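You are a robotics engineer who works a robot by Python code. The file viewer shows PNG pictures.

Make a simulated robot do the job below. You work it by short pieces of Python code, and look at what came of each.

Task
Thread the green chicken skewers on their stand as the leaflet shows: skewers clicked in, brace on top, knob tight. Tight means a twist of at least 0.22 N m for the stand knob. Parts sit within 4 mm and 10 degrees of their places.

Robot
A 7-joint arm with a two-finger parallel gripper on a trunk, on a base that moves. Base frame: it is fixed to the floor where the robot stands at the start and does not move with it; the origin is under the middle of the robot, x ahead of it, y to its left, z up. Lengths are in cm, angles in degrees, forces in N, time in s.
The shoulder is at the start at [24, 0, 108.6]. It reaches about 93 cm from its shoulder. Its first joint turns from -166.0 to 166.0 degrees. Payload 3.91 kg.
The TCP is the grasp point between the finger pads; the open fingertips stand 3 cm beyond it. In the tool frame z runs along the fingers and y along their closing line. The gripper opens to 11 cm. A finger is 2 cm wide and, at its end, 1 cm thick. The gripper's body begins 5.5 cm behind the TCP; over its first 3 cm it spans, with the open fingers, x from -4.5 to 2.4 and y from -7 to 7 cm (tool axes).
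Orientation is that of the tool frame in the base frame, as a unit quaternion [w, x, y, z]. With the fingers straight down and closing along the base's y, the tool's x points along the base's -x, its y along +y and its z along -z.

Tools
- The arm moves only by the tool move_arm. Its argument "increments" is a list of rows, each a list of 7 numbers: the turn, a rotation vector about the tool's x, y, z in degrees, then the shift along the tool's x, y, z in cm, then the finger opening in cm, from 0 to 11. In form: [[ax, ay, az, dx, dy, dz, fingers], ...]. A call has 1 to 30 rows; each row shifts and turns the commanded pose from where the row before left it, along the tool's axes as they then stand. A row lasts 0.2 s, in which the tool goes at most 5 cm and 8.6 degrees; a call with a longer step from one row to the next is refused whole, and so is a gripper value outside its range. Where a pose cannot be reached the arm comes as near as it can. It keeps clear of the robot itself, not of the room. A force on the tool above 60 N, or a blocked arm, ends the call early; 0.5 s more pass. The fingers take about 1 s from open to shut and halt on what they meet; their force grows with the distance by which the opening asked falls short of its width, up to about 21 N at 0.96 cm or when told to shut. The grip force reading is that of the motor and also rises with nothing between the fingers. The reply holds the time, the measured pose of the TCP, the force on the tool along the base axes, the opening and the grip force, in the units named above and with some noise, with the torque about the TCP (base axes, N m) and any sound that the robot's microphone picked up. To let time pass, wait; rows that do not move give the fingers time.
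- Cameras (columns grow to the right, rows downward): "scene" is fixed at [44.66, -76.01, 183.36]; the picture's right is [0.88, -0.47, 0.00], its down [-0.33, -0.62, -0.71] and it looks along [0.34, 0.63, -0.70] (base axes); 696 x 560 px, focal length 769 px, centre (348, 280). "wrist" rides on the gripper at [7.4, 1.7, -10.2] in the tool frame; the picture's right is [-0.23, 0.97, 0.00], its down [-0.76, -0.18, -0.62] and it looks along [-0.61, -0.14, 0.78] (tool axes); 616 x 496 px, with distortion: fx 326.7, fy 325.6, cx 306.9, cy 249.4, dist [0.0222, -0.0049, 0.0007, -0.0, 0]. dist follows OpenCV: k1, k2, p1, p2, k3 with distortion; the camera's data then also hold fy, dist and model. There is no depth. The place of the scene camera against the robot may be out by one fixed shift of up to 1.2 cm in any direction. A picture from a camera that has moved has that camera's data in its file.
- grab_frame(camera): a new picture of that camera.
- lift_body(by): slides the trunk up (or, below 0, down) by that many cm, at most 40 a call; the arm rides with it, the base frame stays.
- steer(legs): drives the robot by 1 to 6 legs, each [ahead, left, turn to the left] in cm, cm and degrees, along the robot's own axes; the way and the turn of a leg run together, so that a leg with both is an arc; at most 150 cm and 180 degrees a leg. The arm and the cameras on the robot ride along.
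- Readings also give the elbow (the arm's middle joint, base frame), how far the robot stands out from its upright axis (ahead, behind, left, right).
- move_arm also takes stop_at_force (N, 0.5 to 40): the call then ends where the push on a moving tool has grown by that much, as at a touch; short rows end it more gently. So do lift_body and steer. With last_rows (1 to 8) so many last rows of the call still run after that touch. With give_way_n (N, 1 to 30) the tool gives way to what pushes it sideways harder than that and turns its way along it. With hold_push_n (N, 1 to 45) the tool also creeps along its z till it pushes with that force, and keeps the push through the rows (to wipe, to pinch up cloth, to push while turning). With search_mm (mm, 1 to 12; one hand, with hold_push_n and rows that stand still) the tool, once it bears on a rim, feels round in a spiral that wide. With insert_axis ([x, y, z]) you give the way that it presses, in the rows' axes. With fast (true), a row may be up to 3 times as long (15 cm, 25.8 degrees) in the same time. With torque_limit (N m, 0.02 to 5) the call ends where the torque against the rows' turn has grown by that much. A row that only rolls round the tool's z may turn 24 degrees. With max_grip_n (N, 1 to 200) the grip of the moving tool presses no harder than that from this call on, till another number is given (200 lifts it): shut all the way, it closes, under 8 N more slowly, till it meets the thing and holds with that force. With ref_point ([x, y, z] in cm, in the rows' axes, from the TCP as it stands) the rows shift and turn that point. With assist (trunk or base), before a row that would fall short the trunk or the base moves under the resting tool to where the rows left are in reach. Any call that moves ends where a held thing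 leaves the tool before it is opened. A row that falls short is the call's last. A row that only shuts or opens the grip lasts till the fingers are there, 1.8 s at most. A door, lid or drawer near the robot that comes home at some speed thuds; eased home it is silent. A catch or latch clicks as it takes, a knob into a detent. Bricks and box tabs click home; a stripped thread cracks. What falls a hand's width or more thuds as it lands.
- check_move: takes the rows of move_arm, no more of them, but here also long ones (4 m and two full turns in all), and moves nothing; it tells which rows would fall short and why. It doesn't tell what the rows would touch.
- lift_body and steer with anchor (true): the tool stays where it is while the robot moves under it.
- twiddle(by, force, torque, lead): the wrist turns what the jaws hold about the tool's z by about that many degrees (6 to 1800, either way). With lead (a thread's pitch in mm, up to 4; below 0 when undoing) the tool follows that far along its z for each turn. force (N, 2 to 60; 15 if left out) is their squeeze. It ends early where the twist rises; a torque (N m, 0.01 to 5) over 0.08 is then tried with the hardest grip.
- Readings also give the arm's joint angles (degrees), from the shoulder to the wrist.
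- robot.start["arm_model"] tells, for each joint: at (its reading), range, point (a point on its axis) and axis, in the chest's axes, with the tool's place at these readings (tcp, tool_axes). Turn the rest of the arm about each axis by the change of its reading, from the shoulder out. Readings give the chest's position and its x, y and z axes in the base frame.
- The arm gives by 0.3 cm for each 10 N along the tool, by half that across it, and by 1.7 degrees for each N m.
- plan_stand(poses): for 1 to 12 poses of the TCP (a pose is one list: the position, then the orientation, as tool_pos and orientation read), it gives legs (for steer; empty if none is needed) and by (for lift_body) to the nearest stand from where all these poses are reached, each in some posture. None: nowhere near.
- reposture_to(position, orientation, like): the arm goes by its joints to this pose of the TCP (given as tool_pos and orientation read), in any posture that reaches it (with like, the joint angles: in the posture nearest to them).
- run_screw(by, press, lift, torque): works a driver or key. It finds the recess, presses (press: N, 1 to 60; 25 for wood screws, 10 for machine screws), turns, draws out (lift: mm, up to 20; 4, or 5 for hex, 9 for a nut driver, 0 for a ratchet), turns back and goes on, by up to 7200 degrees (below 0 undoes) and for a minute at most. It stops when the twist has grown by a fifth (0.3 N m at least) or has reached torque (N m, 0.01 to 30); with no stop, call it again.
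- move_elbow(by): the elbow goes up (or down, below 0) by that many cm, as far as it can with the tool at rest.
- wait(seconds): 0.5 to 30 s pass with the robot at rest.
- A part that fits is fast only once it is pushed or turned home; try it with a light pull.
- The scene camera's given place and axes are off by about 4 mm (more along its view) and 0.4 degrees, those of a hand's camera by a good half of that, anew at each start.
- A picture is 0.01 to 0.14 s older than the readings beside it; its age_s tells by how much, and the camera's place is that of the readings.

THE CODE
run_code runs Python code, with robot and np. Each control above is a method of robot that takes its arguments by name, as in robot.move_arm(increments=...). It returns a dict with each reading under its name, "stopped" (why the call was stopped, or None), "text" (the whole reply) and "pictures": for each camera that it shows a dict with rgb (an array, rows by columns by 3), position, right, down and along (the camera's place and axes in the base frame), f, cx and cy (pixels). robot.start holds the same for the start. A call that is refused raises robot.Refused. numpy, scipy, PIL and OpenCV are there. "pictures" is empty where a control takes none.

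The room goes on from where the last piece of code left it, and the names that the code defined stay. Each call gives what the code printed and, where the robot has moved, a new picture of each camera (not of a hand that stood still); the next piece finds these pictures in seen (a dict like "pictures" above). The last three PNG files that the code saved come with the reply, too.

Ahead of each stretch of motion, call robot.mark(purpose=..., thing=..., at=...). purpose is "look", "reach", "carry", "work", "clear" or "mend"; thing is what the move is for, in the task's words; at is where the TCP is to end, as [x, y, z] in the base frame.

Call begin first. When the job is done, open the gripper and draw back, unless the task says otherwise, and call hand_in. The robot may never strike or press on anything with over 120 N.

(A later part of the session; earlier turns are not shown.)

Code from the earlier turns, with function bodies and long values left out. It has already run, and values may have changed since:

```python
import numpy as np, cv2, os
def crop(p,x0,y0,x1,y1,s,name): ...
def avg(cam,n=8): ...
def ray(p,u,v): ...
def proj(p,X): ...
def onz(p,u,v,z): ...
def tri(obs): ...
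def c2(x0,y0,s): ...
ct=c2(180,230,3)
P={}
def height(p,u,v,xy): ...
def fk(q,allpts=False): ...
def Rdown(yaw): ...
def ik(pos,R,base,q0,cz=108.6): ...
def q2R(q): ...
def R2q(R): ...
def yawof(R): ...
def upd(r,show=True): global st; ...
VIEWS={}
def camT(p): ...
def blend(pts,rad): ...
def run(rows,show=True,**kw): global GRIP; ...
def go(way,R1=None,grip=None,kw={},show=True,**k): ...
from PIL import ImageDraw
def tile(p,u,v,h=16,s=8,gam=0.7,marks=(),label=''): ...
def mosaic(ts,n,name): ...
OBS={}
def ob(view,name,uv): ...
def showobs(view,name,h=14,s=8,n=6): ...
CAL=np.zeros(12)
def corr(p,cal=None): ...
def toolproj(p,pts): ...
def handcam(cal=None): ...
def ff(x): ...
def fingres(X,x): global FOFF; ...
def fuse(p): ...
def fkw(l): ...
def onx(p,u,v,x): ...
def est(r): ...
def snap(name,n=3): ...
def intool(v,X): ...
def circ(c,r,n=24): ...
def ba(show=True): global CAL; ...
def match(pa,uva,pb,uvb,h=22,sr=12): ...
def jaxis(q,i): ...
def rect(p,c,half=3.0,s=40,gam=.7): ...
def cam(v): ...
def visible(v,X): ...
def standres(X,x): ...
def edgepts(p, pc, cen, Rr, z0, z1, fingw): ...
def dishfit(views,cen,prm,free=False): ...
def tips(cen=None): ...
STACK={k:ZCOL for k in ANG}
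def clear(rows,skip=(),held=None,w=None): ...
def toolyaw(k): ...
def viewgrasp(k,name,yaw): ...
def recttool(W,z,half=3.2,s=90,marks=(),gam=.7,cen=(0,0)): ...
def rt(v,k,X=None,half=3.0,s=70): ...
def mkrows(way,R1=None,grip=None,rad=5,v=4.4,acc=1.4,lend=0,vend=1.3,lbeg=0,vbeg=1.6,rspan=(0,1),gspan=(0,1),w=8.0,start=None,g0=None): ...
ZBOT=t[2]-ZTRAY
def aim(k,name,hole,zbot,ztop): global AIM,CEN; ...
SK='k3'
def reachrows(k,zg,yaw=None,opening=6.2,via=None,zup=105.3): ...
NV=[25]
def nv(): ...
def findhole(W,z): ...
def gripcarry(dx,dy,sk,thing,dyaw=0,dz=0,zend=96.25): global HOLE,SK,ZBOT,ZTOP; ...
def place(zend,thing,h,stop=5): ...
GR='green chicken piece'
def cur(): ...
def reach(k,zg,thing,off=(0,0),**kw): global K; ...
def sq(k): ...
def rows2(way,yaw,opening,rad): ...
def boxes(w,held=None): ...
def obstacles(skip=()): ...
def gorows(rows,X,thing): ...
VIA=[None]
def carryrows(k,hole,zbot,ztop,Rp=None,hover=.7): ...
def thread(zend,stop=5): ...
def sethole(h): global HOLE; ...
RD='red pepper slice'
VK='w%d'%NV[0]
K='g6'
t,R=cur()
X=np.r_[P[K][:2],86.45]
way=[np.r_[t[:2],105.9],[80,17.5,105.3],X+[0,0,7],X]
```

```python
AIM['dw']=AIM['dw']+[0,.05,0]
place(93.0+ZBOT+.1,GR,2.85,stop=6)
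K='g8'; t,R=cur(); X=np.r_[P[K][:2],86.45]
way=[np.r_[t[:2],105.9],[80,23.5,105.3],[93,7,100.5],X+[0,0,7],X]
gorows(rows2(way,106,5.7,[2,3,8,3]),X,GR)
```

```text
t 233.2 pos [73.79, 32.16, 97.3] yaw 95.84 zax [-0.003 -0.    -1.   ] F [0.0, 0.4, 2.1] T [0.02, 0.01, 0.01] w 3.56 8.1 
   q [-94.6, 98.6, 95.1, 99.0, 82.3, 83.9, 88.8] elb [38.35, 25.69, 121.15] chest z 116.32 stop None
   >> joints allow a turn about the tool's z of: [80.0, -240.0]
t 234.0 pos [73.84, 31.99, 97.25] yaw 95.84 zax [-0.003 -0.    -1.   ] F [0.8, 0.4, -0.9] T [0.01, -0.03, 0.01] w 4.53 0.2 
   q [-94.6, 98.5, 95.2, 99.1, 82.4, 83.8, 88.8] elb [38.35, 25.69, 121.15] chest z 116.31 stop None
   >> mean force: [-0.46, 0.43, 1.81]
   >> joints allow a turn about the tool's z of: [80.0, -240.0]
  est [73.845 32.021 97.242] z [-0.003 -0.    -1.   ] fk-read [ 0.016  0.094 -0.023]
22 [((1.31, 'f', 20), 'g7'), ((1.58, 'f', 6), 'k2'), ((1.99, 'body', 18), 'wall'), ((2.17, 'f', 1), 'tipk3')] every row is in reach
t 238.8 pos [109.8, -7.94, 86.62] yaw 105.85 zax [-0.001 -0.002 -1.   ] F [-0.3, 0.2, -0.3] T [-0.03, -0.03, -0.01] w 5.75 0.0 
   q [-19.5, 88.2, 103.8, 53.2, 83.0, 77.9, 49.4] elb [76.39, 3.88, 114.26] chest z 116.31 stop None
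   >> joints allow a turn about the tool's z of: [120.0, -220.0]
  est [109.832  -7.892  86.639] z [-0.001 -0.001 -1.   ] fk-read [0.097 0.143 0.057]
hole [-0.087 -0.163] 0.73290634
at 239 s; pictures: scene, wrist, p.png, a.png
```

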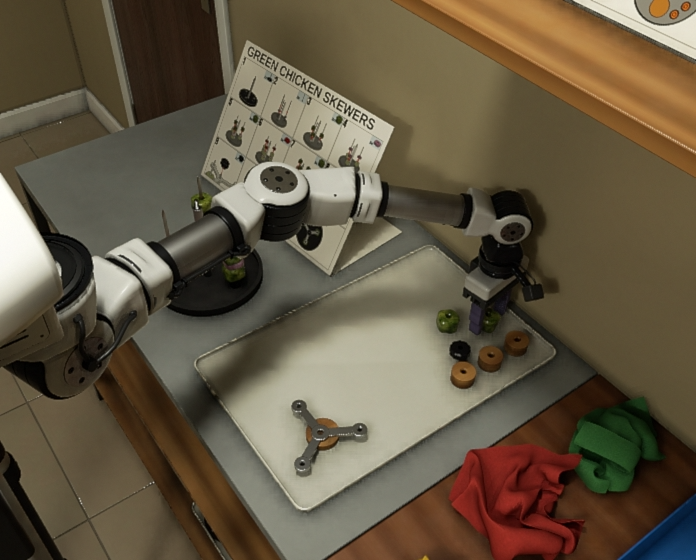

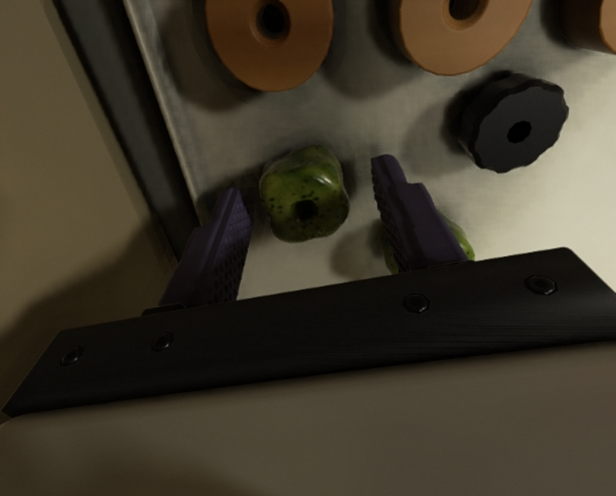

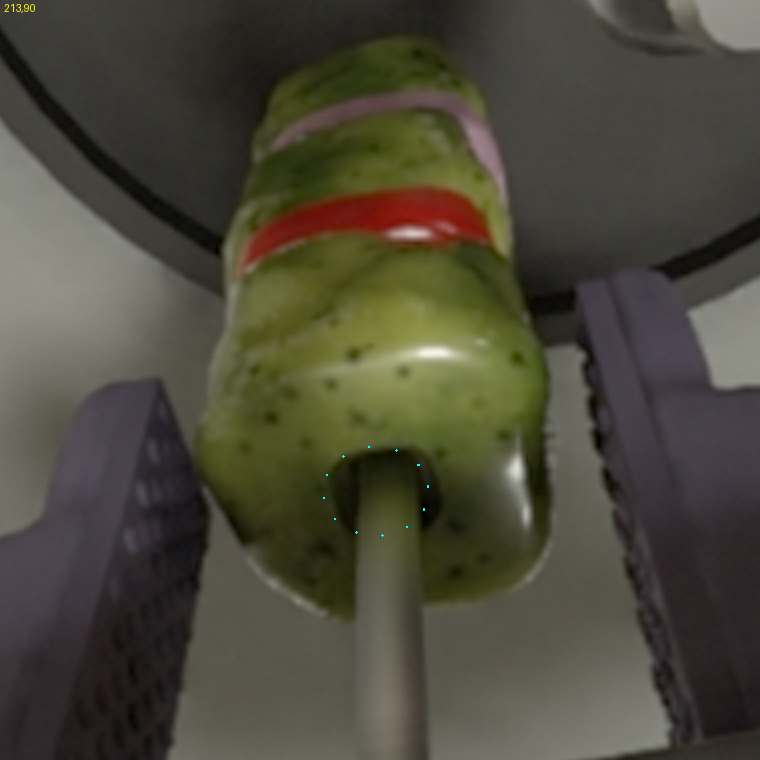

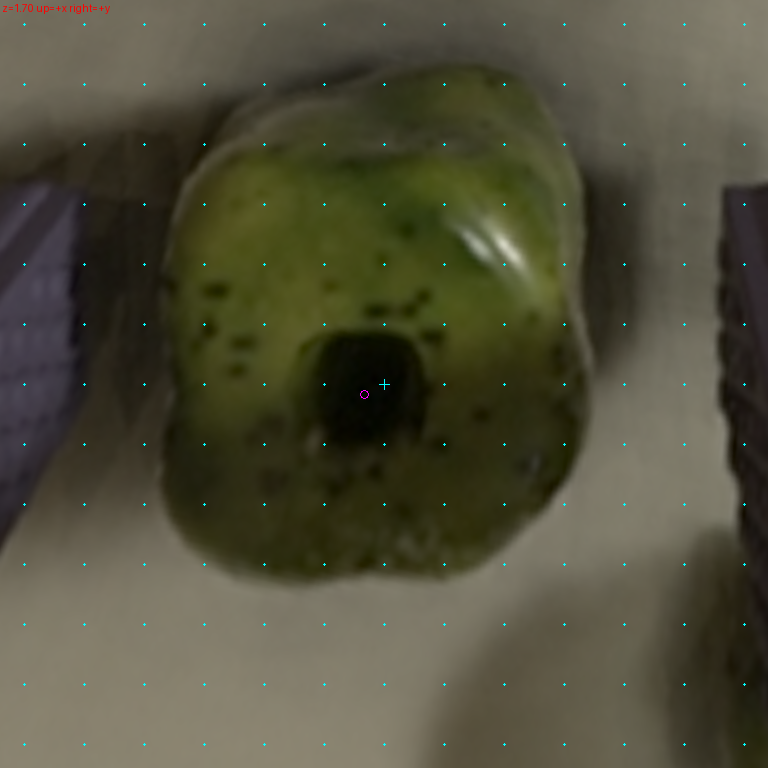

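```python
VK2='w%d'%NV[0]
gripcarry(-.08,-.17,'k1',GR,dyaw=-2,dz=.1,zend=97.4)
```

```text
t 240.6 pos [109.96, -7.69, 86.47] yaw 107.82 zax [-0.001 -0.002 -1.   ] F [-0.5, -0.7, -0.3] T [0.01, -0.02, 0.02] w 3.54 8.0 
   q [-19.4, 88.1, 103.9, 52.8, 83.0, 77.8, 47.7] elb [76.6, 3.95, 114.1] chest z 116.31 stop None
   >> joints allow a turn about the tool's z of: [120.0, -220.0]
  est [109.967  -7.679  86.499] z [-0.001 -0.001 -1.   ] fk-read [0.02  0.032 0.086]
hole [ 0.062 -0.013] 0.75593626 ztop 1.5611378249358268 zbot 4.37868999220774
18 [((1.4, 'held', 13), 'k2'), ((1.96, 'body', 0), 'wall'), ((2.17, 'f', 1), 'g7'), ((2.65, 'held', 15), 'post')] every row is in reach
t 244.7 pos [65.2, 25.57, 105.73] yaw 95.59 zax [ 0. -0. -1.] F [-0.5, 0.2, 0.7] T [-0.01, -0.04, 0.0] w 3.55 7.4 
   q [-110.6, 103.2, 82.3, 118.0, 74.8, 90.4, 84.2] elb [29.06, 22.5, 124.8] chest z 116.31 stop None
   >> joints allow a turn about the tool's z of: [90.0, -70.0]
hole now [ 0.038 -0.013] 0.80211407
  est [ 65.212  25.663 105.714] z [ 0.  0. -1.] fk-read [ 0.036  0.28  -0.049]
dish [71.332 26.417] vs [71.305 26.505] err 0.035 n 47 tip in tool [-0.141 -0.162  4.914] hole [ 0.062 -0.013] world correction [ 0.129  0.218 -0.535]
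at 245 s; pictures: scene, wrist, g.png, a.png
```

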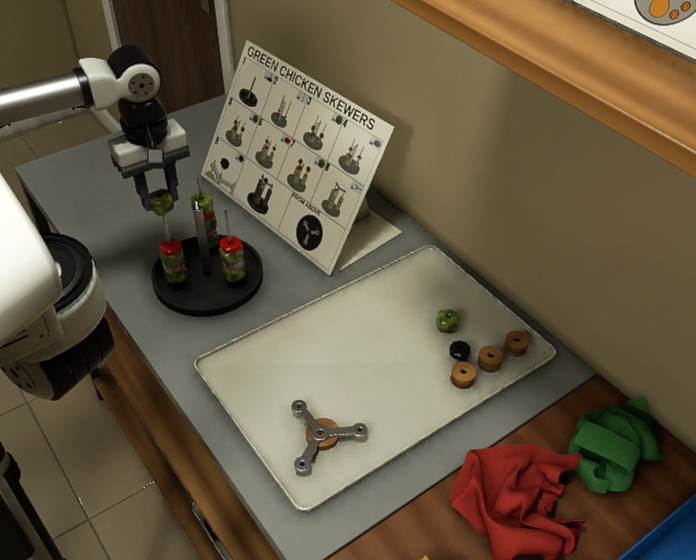

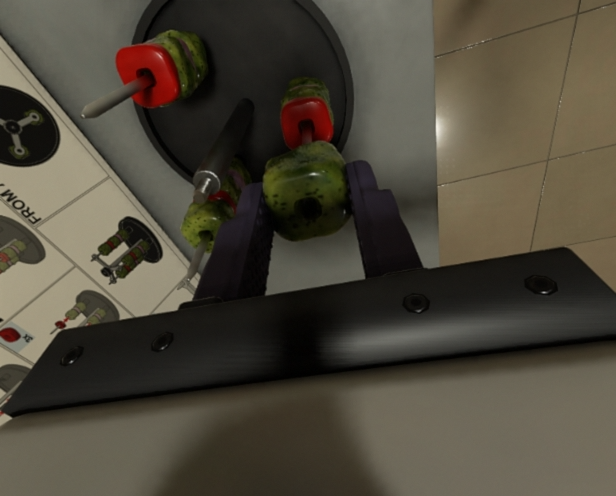

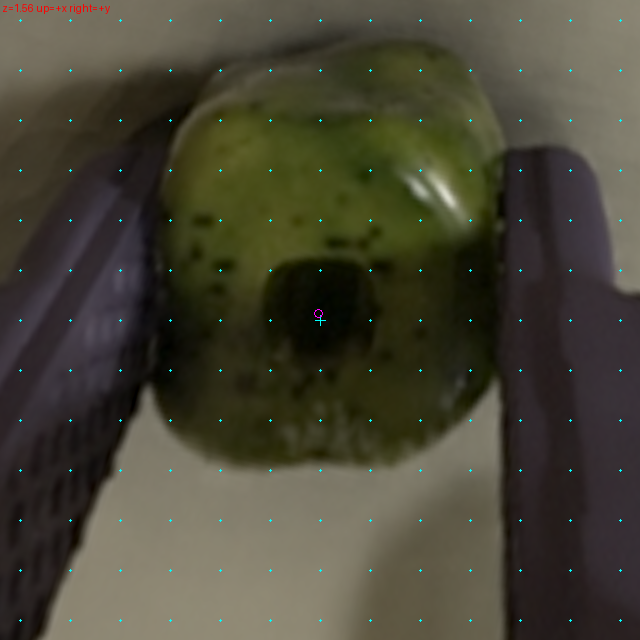

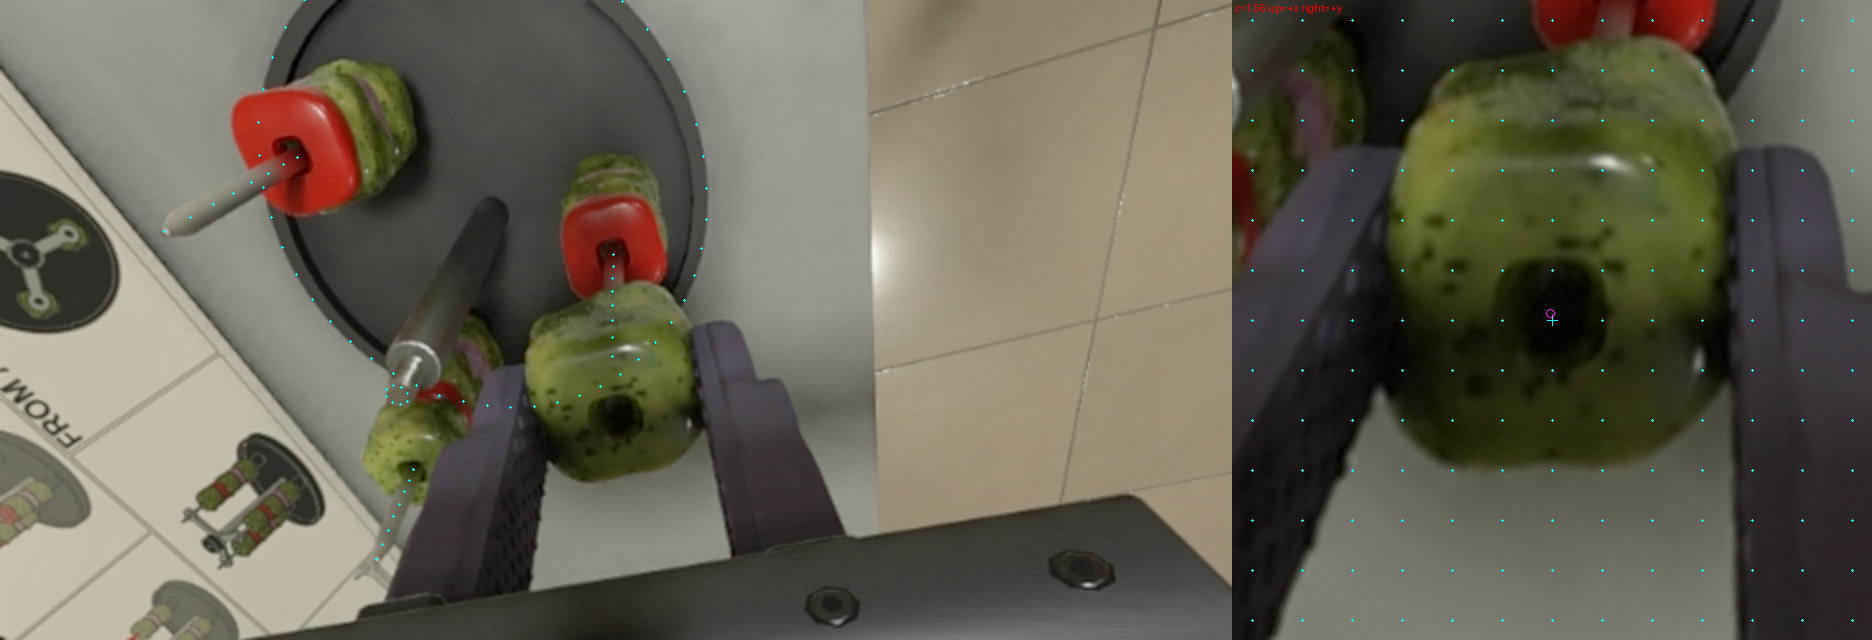

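```python
AIM['dw']=AIM['dw']+[-.03,0,0]
place(93.0+ZBOT+.15,GR,2.85,stop=6)
reach('g7',86.45,GR,opening=6.0)
```

```text
t 248.7 pos [65.43, 26.09, 97.5] yaw 95.59 zax [ 0. -0. -1.] F [0.4, 0.6, 0.5] T [0.02, 0.03, -0.02] w 3.55 7.7 
   q [-109.7, 97.8, 91.8, 119.4, 84.1, 84.6, 83.3] elb [29.41, 23.39, 121.05] chest z 116.31 stop None
   >> joints allow a turn about the tool's z of: [90.0, -230.0]
t 249.5 pos [65.4, 26.08, 97.5] yaw 95.59 zax [ 0.003  0.    -1.   ] F [-0.4, 0.5, 0.6] T [-0.01, 0.0, 0.0] w 4.55 0.1 
   q [-109.7, 97.8, 91.8, 119.5, 84.1, 84.6, 83.3] elb [29.41, 23.39, 121.05] chest z 116.31 stop None
   >> mean force: [-0.06, -0.13, 0.08]
   >> joints allow a turn about the tool's z of: [90.0, -230.0]
  est [65.382 26.113 97.515] z [ 0.001  0.    -1.   ] fk-read [-0.055  0.099  0.044]
21 [((1.41, 'f', 6), 'k2'), ((1.42, 'f', 0), 'post'), ((2.09, 'f', 4), 'tipk1'), ((4.1, 'f', 20), 'knob')] every row is in reach
t 254.1 pos [103.66, -4.54, 86.29] yaw 70.53 zax [-0.003  0.001 -1.   ] F [0.0, 0.3, 0.4] T [0.01, -0.02, -0.02] w 6.03 0.1 
   q [-33.2, 88.7, 102.8, 74.2, 87.7, 77.4, 77.0] elb [72.41, 11.5, 114.76] chest z 116.31 stop None
   >> joints allow a turn about the tool's z of: [90.0, -250.0]
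  est [103.684  -4.54   86.336] z [-0.002  0.    -1.   ] fk-read [0.073 0.    0.137]
hole [0.288 0.012] 0.6814556
at 254 s; pictures: scene, wrist, p.png, a.png
```

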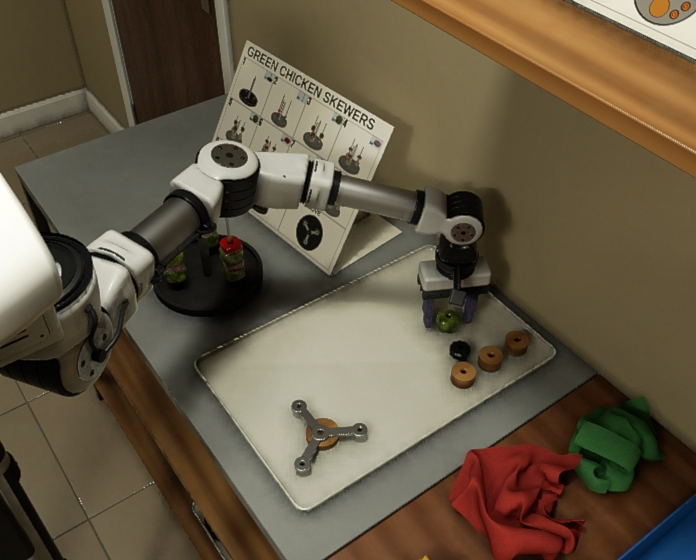

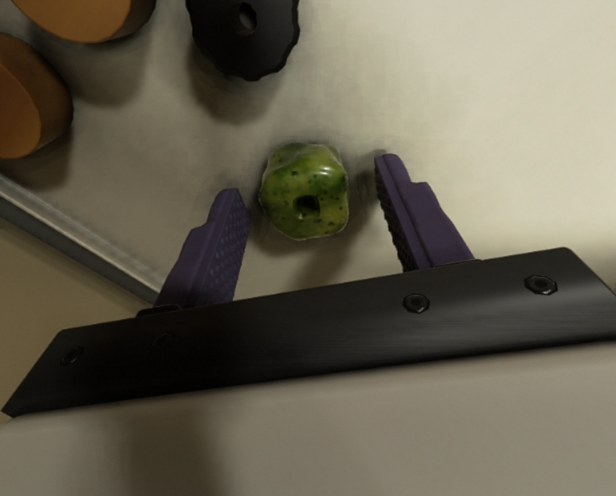

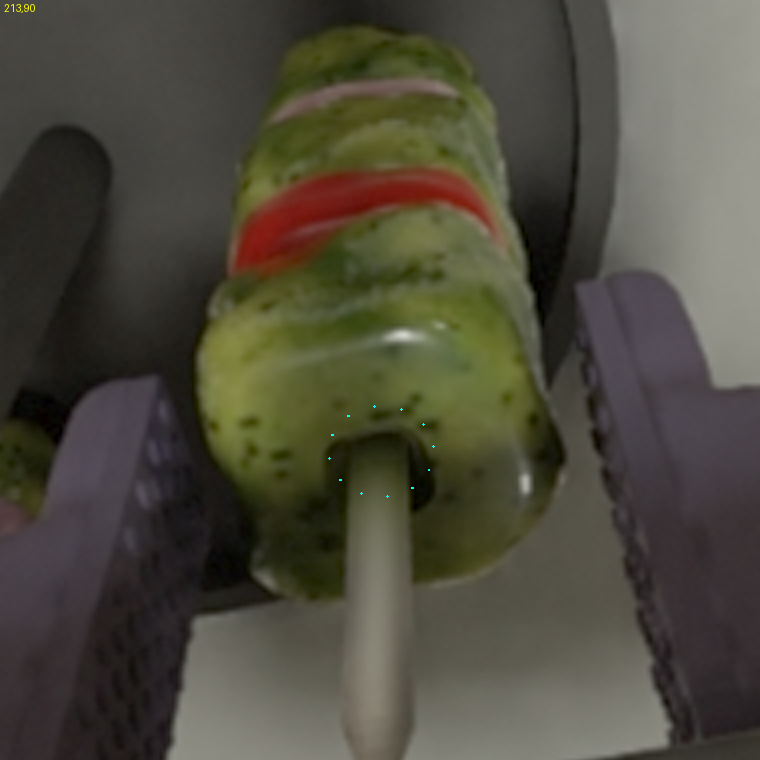

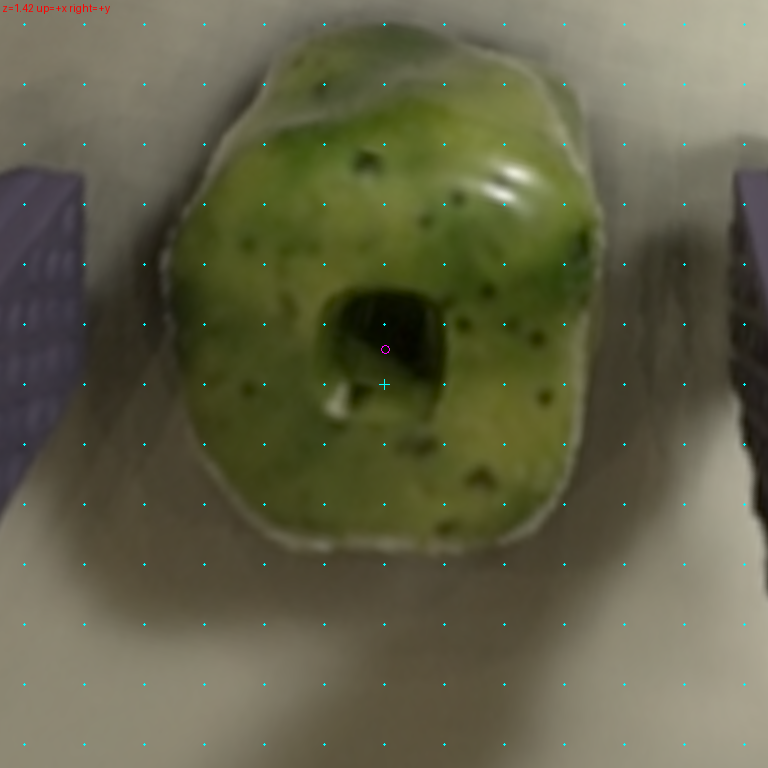

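```python
VK3='w%d'%NV[0]
gripcarry(.24,-.02,'k2',GR,zend=97.4)
```

```text
t 256.0 pos [103.83, -4.73, 86.38] yaw 70.53 zax [ 0.  0. -1.] F [-0.5, 0.4, -0.7] T [0.01, 0.0, 0.02] w 3.55 8.6 
   q [-33.1, 88.7, 102.8, 74.3, 87.7, 77.4, 76.7] elb [72.26, 11.19, 114.78] chest z 116.31 stop None
   >> joints allow a turn about the tool's z of: [90.0, -250.0]
  est [103.789  -4.722  86.395] z [-0.001 -0.    -1.   ] fk-read [-0.122  0.023  0.044]
hole [0.038 0.037] 0.6326937 ztop 1.478188282139925 zbot 4.274534663817533
15 [((2.57, 'f', 14), 'tipk2'), ((2.71, 'held', 1), 'knob'), ((3.23, 'held', 14), 'post'), ((5.87, 'held', 0), 's2')] every row is in reach
t 259.4 pos [74.75, 21.82, 105.81] yaw 95.27 zax [ 0. -0. -1.] F [-0.7, 0.1, -0.7] T [0.0, -0.01, -0.01] w 3.54 7.8 
   q [-94.5, 105.2, 84.8, 112.3, 74.0, 88.9, 74.6] elb [38.87, 24.98, 125.85] chest z 116.31 stop None
   >> joints allow a turn about the tool's z of: [100.0, -70.0]
hole now [0.013 0.012] 0.7730563
  est [ 74.785  21.818 105.818] z [ 0. -0. -1.] fk-read [ 0.106 -0.007  0.025]
dish [71.255 26.537] vs [71.305 26.505] err 0.011 n 53 tip in tool [0.149 0.044 5.018] hole [0.038 0.037] world correction [ 0.004 -0.112 -0.744]
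at 259 s; pictures: scene, wrist, g.png, a.png
```

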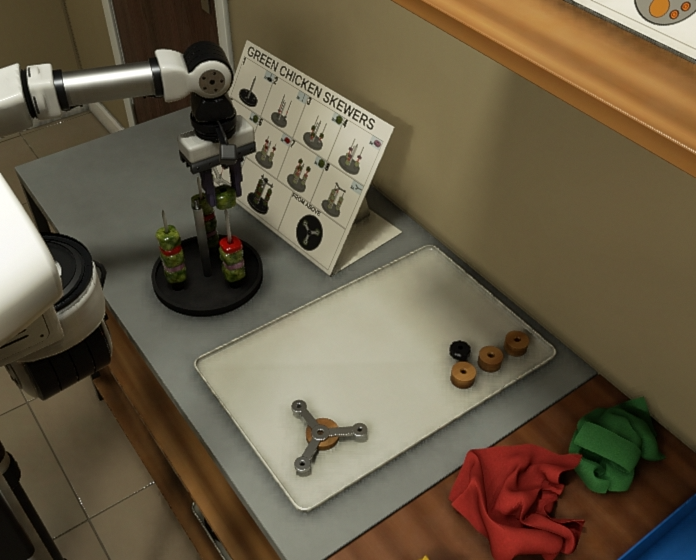

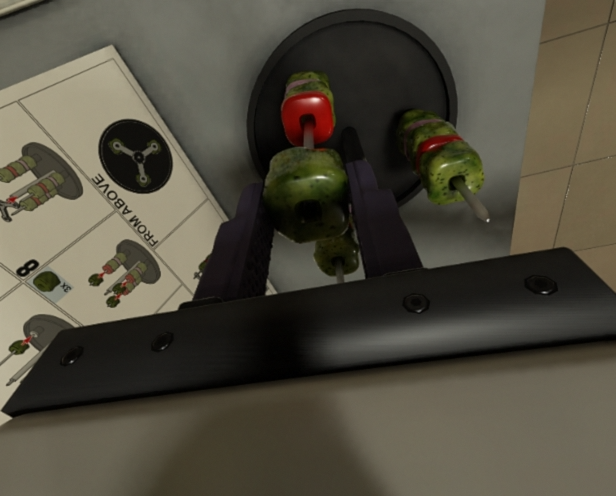

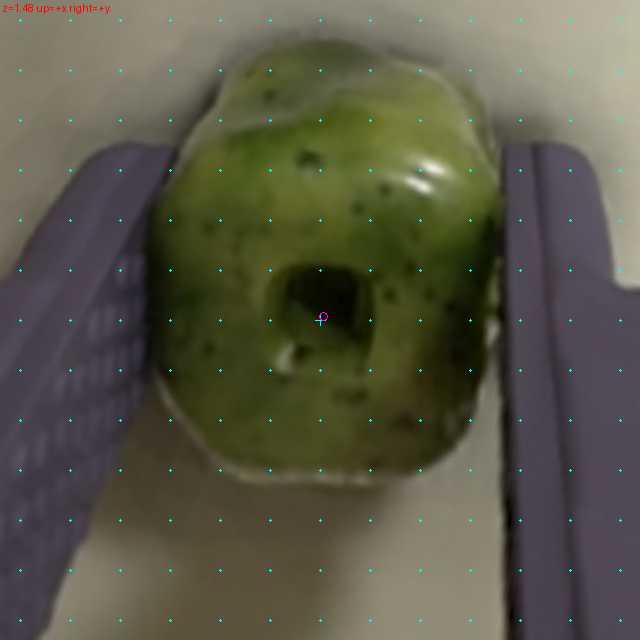

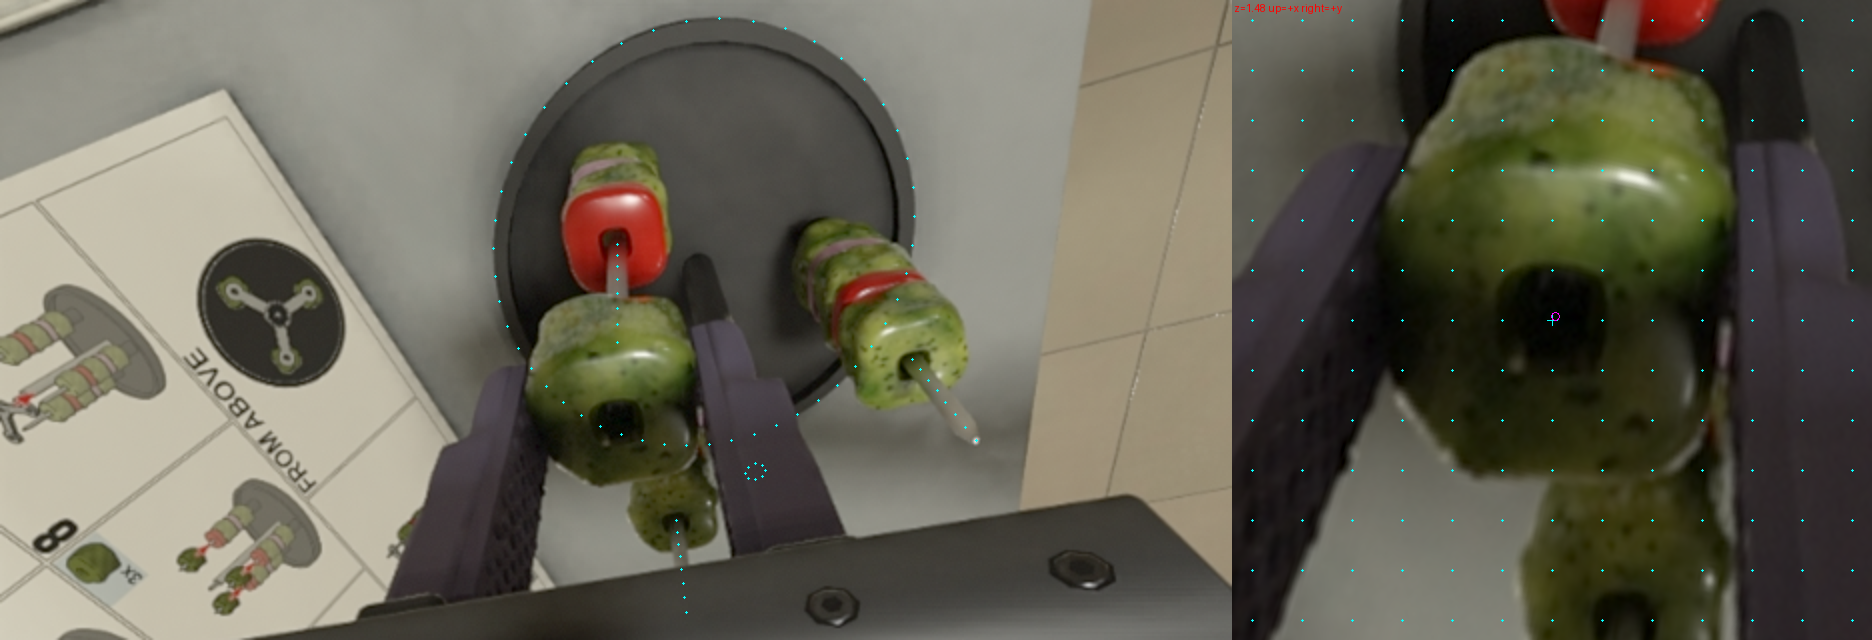

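```python
sethole([.02,.01]); AIM['dw']=AIM['dw']+[0,.05,0]
place(93.0+ZBOT+.15,GR,2.85,stop=6)
def vis2(v,X):
    p=cam(v); z=(X-p['position'])@p['along']
    if z<=0: return False
    q=(X-p['position']); 
    if abs(q@p['right']/z)>1.0 or abs(q@p['down']/z)>.8: return False
    u,w=proj(p,X); return 5<u<611 and 5<w<330-u*0.145
ts=[]
for k in ('b0','b1','b2','b3'):
    vs=[v for v in VIEWS if v[0]=='w' and vis2(v,P[k])]; print(k,vs)
    last=None
    for v in vs:
        pos=cam(v)['position']
        if last is not None and np.linalg.norm(pos-last)<1: continue
        last=pos; uv=proj(cam(v),P[k]); ts.append(tile(VIEWS[v],*uv,h=56,s=3.5,marks=[uv],label=v+k))
mosaic(ts,4,'a.png')
tile(VIEWS['w1'],430,130,h=85,s=7).save('b.png')
```

```text
dw [-0.022 -0.132 -0.744]
t 263.4 pos [74.89, 21.58, 97.45] yaw 95.27 zax [ 0. -0. -1.] F [-0.8, 0.3, 0.4] T [0.03, 0.0, 0.02] w 3.54 8.0 
   q [-93.7, 99.7, 93.7, 114.9, 82.7, 82.7, 72.5] elb [39.1, 25.75, 121.98] chest z 116.31 stop None
   >> joints allow a turn about the tool's z of: [100.0, -200.0]
t 264.2 pos [74.9, 21.56, 97.45] yaw 95.27 zax [ 0. -0. -1.] F [-0.3, -0.2, -0.4] T [-0.01, 0.02, 0.03] w 4.54 0.1 
   q [-93.7, 99.7, 93.6, 114.9, 82.7, 82.7, 72.5] elb [39.1, 25.75, 121.98] chest z 116.31 stop None
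   >> mean force: [-0.06, 0.43, -0.15]
   >> joints allow a turn about the tool's z of: [100.0, -200.0]
  est [74.869 21.567 97.469] z [ 0.  0. -1.] fk-read [-0.094  0.021  0.056]
b0 ['w1']
b1 ['w0', 'w1', 'w37', 'w38', 'w46', 'w47']
b2 ['w1', 'w50', 'w51']
b3 ['w0', 'w1']
at 264 s; pictures: scene, wrist, p.png, a.png, b.png
```

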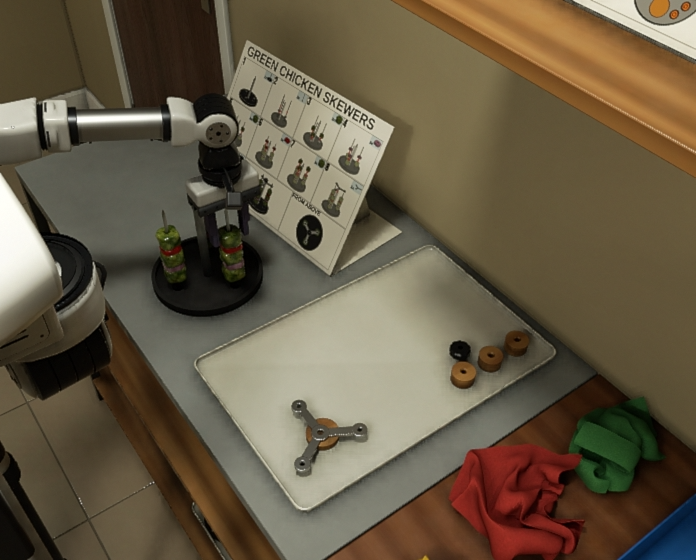

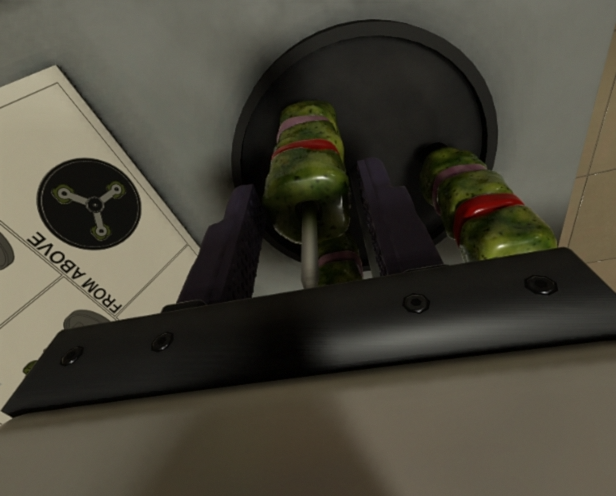

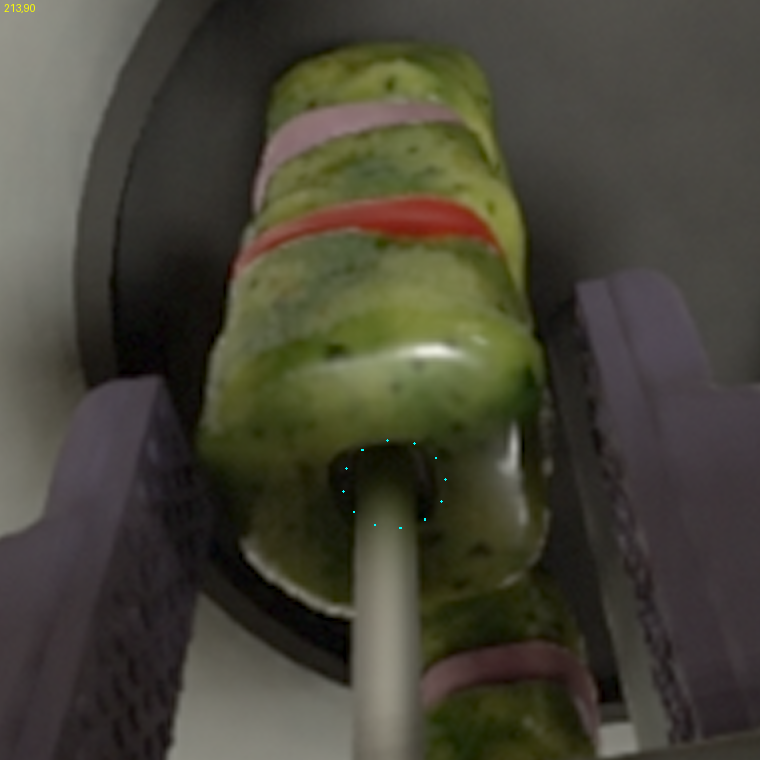

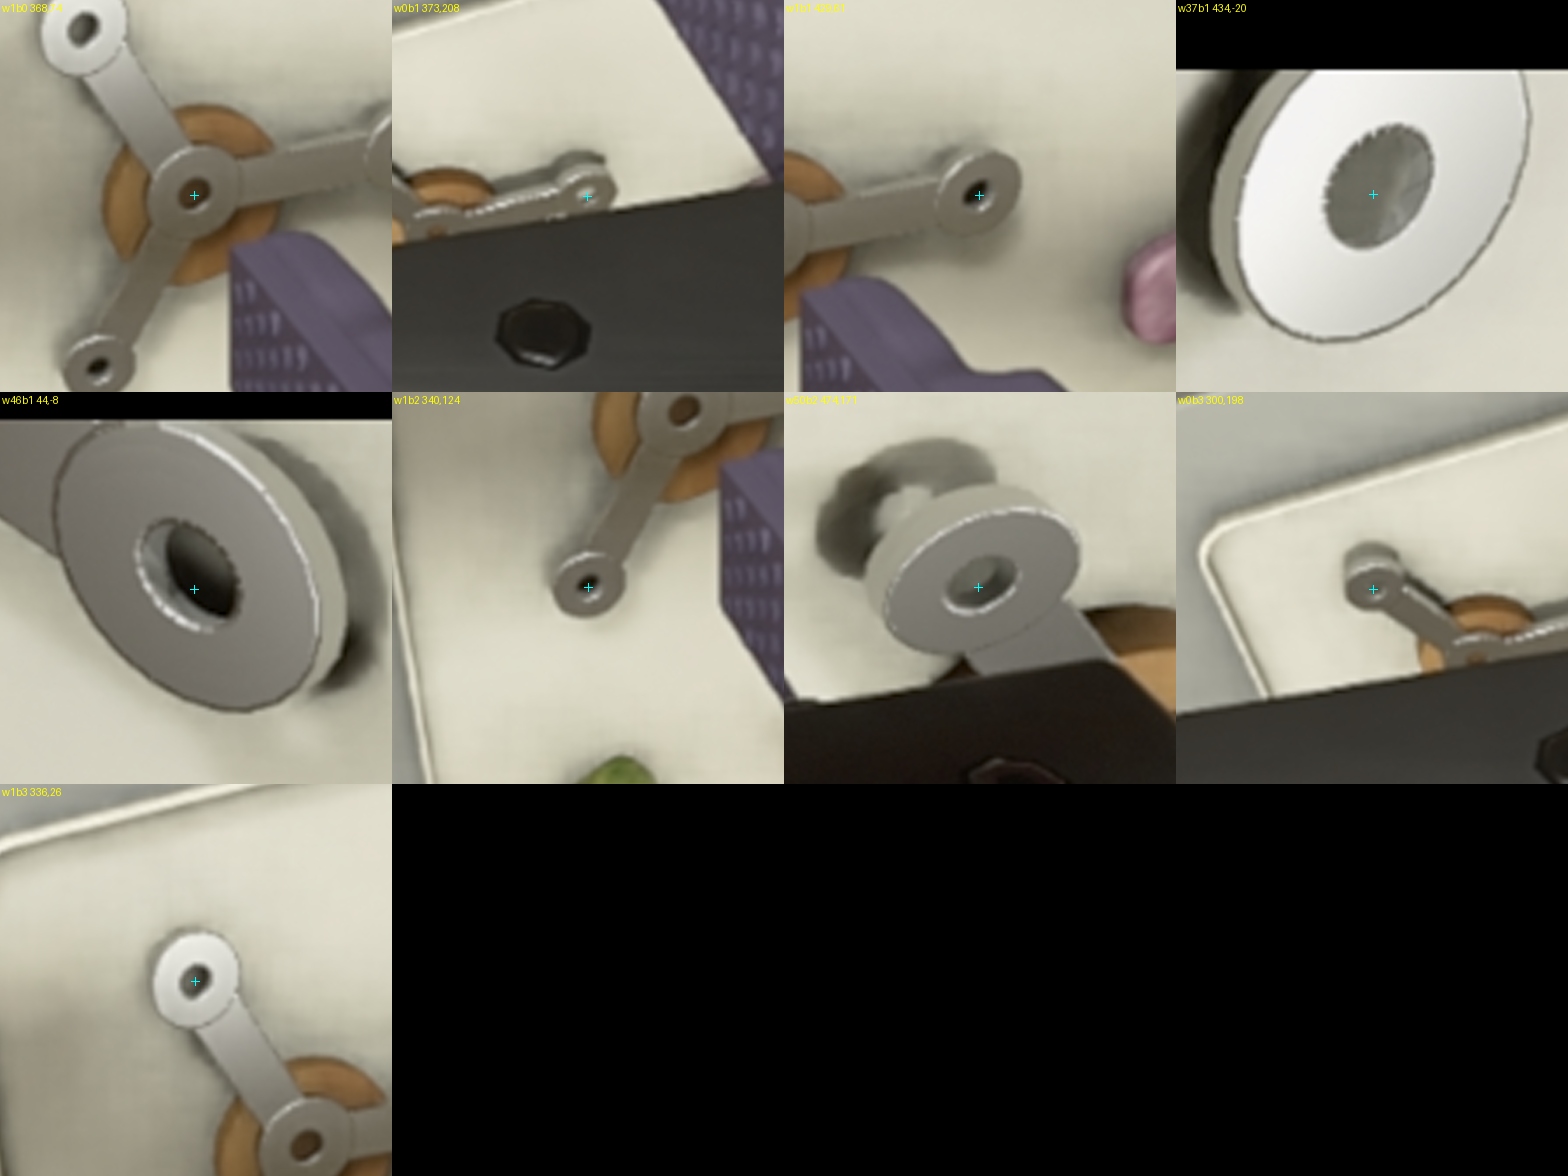

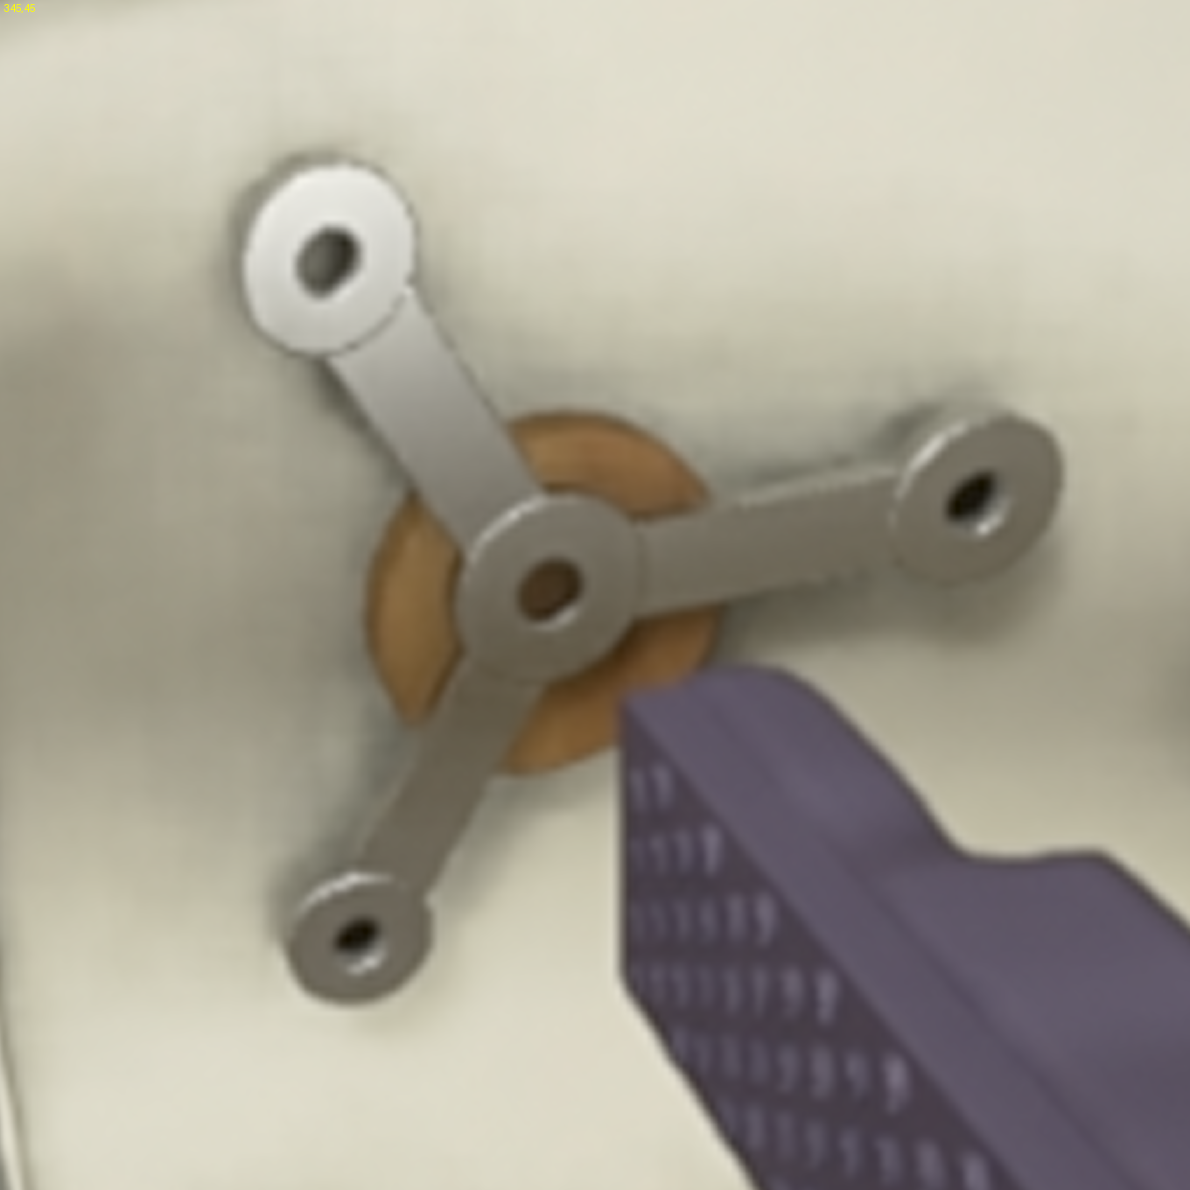

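```python
ob('w37','b1',(434+(1379-1176)/3.5,-20+187/3.5)); ob('w46','b1',(44+188/3.5,-8+(575-392)/3.5)); ob('w50','b2',(474+(981-784)/3.5,171+(584-392)/3.5))
for v,X,Y in ((VK,105,162.5),(VK2,519.5,132),(VK3,247,20),('w9',371,68.5)): ob(v,'knob',(X,Y))
Pg2=P['g2'].copy()
OBS[('S','g2')]=np.array(ct(298,303))
ba(False); P['g2']=Pg2
for k in ('b0','b1','b2','b3','knob','ptop','psh','k1','k2','k3'): print(k,P[k])
for k in ('b1','b2','b3'): d=P[k]-P['b0']; print(k,np.linalg.norm(d[:2]),np.degrees(np.arctan2(d[1],d[0])))
print(CAL)
def rt(v,k,X=None,half=3.0,s=70,step=.5,gam=.7):
    X=P[k] if X is None else X
    I=rect(cam(v),X,half=half,s=s,gam=gam); d=ImageDraw.Draw(I); d.text((2,2),k+' '+v,fill=(255,0,0)); m=half*s; n=int(half/step)
    for i in np.arange(-n,n+1)*step:
        for j in np.arange(-n,n+1)*step:
            x,y=m+i*s,m+j*s; q=5 if i==0 and j==0 else .6; d.line([x-q,y,x+q,y],fill=(0,255,255)); d.line([x,y-q,x,y+q],fill=(0,255,255))
    return I
mosaic([rt('w1','b0',half=8,s=50,step=1),rt('S','b0',X=P['b0']-[0,0,.5],half=8,s=50,step=1)],2,'a.png')
mosaic([rt(v,'knob',half=2.6,s=90,gam=.4) for v in ('w4','w9',VK,VK2,VK3)]+[rt('w37','b1',half=2.6,s=90)],3,'b.png')
```

```text
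b0 [ 73.636 -15.15   83.983]
b1 [72.863 -9.197 83.989]
b2 [ 79.192 -17.494  83.976]
b3 [ 68.815 -18.781  83.984]
knob [101.849 -11.184  84.214]
ptop [ 71.286  26.518 100.334]
psh [71.273 26.514 98.54 ]
k1 [ 65.326  25.889 100.744]
k2 [ 74.801  21.675 100.749]
k3 [ 73.688  32.004 100.745]
b1 6.0027594851687525 97.40444866501933
b2 6.030514208971592 -22.883132195382192
b3 6.035923412314544 -143.01684360395177
[ 0.097  0.907  0.841  0.037  0.266 -0.448 -0.001  0.31   0.1    0.009
 -0.194 -0.046]
at 264 s; pictures: a.png, b.png
```

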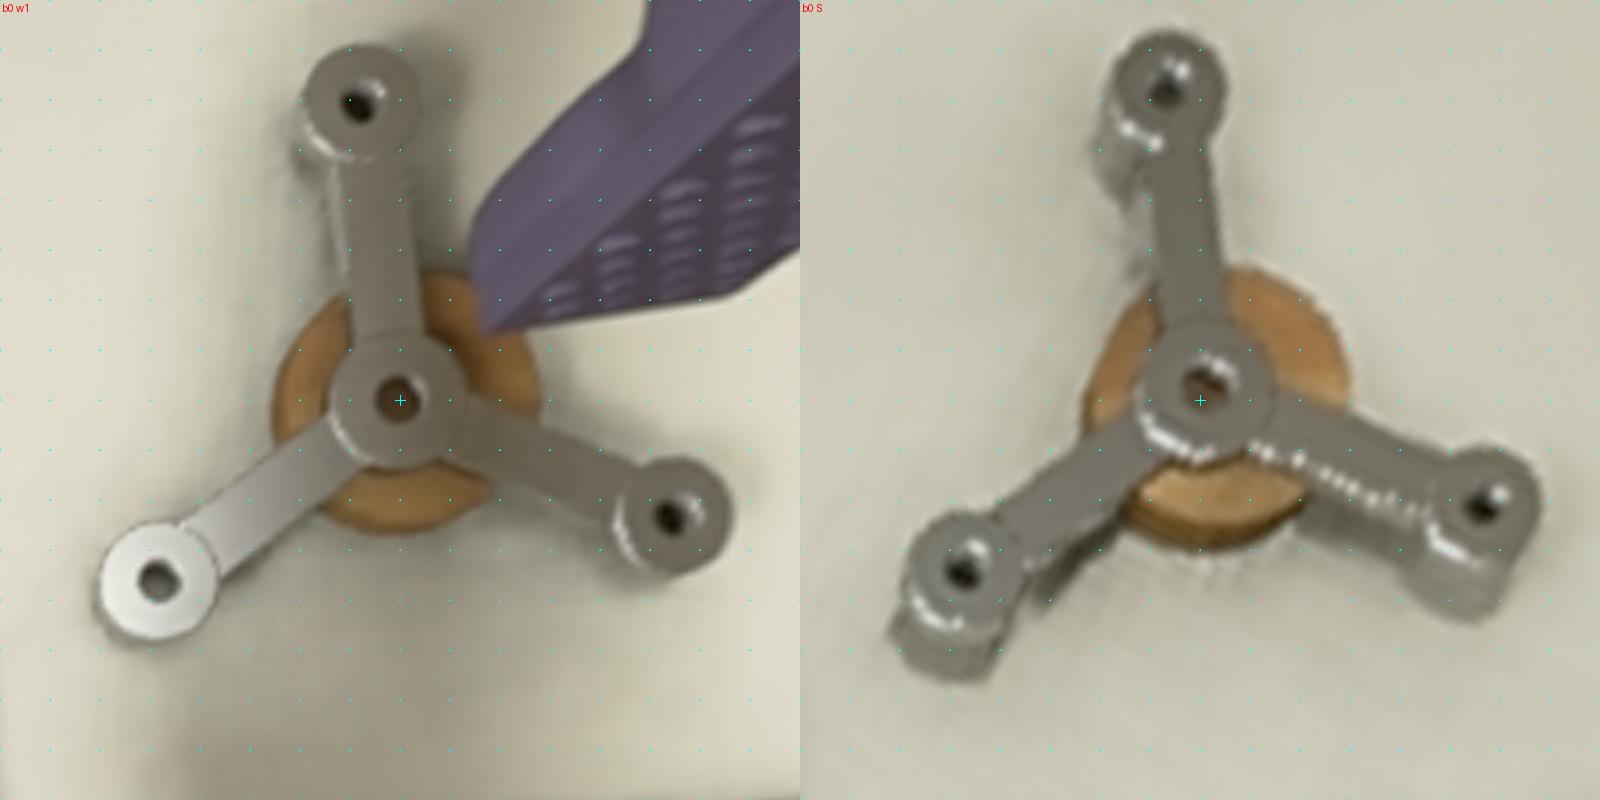

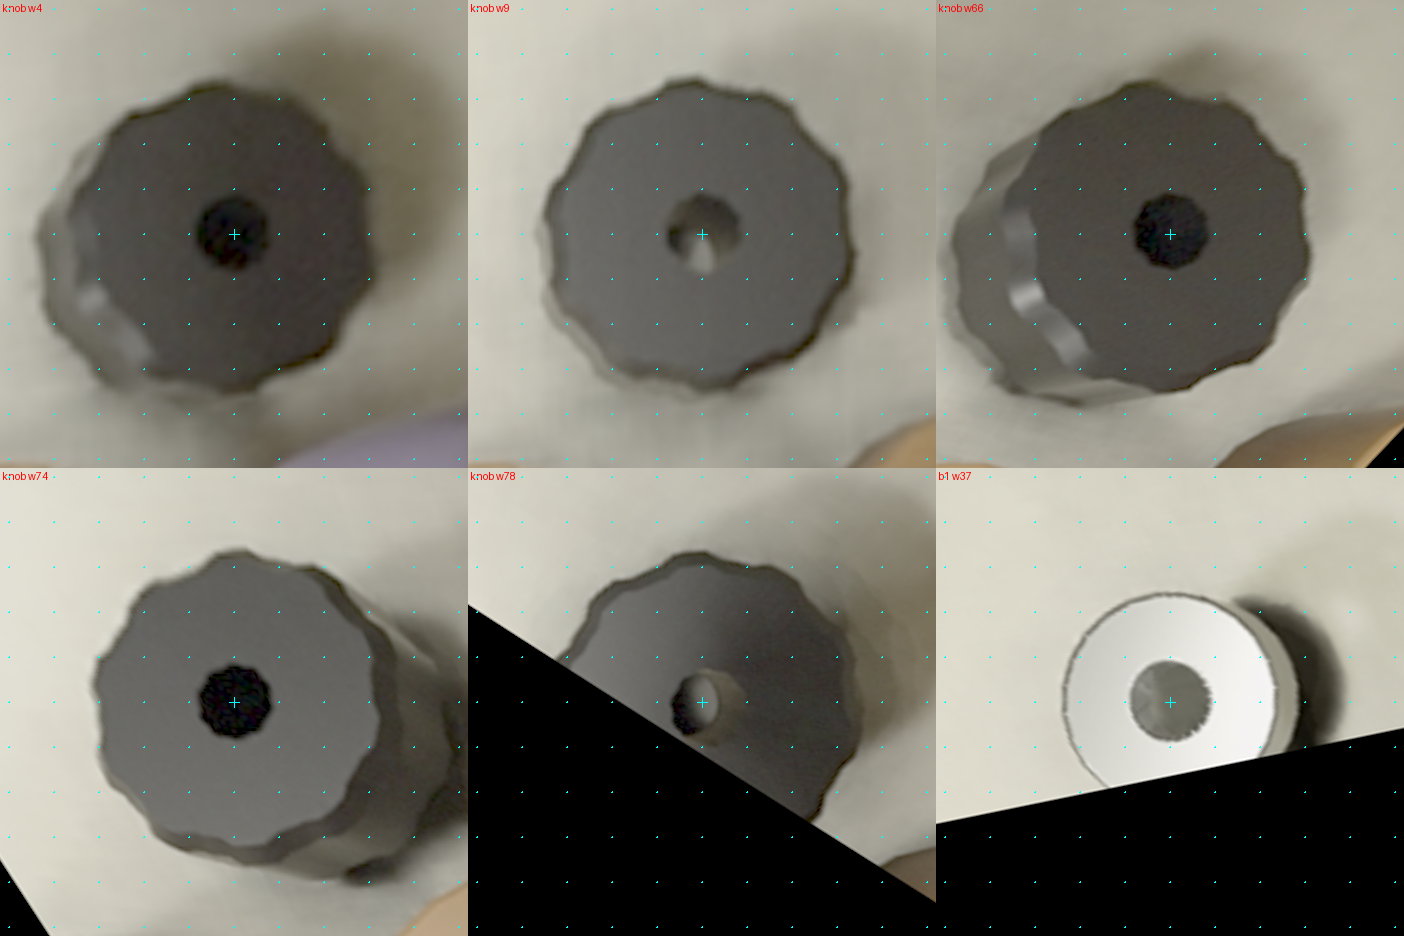

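```python
YB=97.15; eb=np.array([np.cos(np.radians(YB)),np.sin(np.radians(YB)),0])
B0=(P['b1']+P['b2']+P['b3']+P['b0'])/4
X=B0+3.92*eb; X[2]=87.0; K='brace'
t,R=cur(); way=[np.r_[t[:2],105.9],[74.6,15.5,105.3],X+[0,0,6.5],X]
rows=rows2(way,YB,3.2,[2,3,3])
cl=clear(rows,skip=(K,SK)); ck=robot.check_move(increments=rows)['text']; print(len(rows),cl,ck)
assert cl[0][0][0]>.55 and 'every row' in ck
robot.mark(purpose='reach',thing='brace',at=[float(X[0]),float(X[1]),86.1])
run(rows)
W=snap(nv()); t,R=cur(); zb=t[2]-83.98
def bracepts(hub,ang,z):
    return [np.r_[hub,z]]+[np.r_[np.array(hub)+6*np.array([np.cos(a),np.sin(a)]),z] for a in np.radians(ang+np.array([180,60,-60]))]
hb=R.T@(B0-t); print(hb)
recttool(W,zb,half=7,s=75,cen=(2,0),marks=[p[:2] for p in bracepts(hb[:2],0,zb)]).save('a.png')
```

```text
17 [((2.19, 'f', 0), 'tipk2'), ((3.22, 'box', 0), 'post'), ((4.71, 'body', 0), 'k1'), ((4.74, 'f', 0), 'stk1')] every row is in reach
t 268.0 pos [73.11, -11.23, 86.84] yaw 97.38 zax [ 0. -0. -1.] F [0.5, 0.7, 0.8] T [-0.04, 0.0, -0.01] w 3.15 0.1 
   q [-54.9, 98.1, 111.0, 139.8, 101.1, 70.4, 5.5] elb [62.08, 20.59, 119.98] chest z 116.31 stop None
   >> joints allow a turn about the tool's z of: [170.0, -190.0]
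  est [ 73.095 -11.262  86.845] z [ 0.     0.001 -1.   ] fk-read [-0.044 -0.095  0.015]
[ 3.932 -0.024  2.86 ]
at 268 s; pictures: scene, wrist, a.png
```

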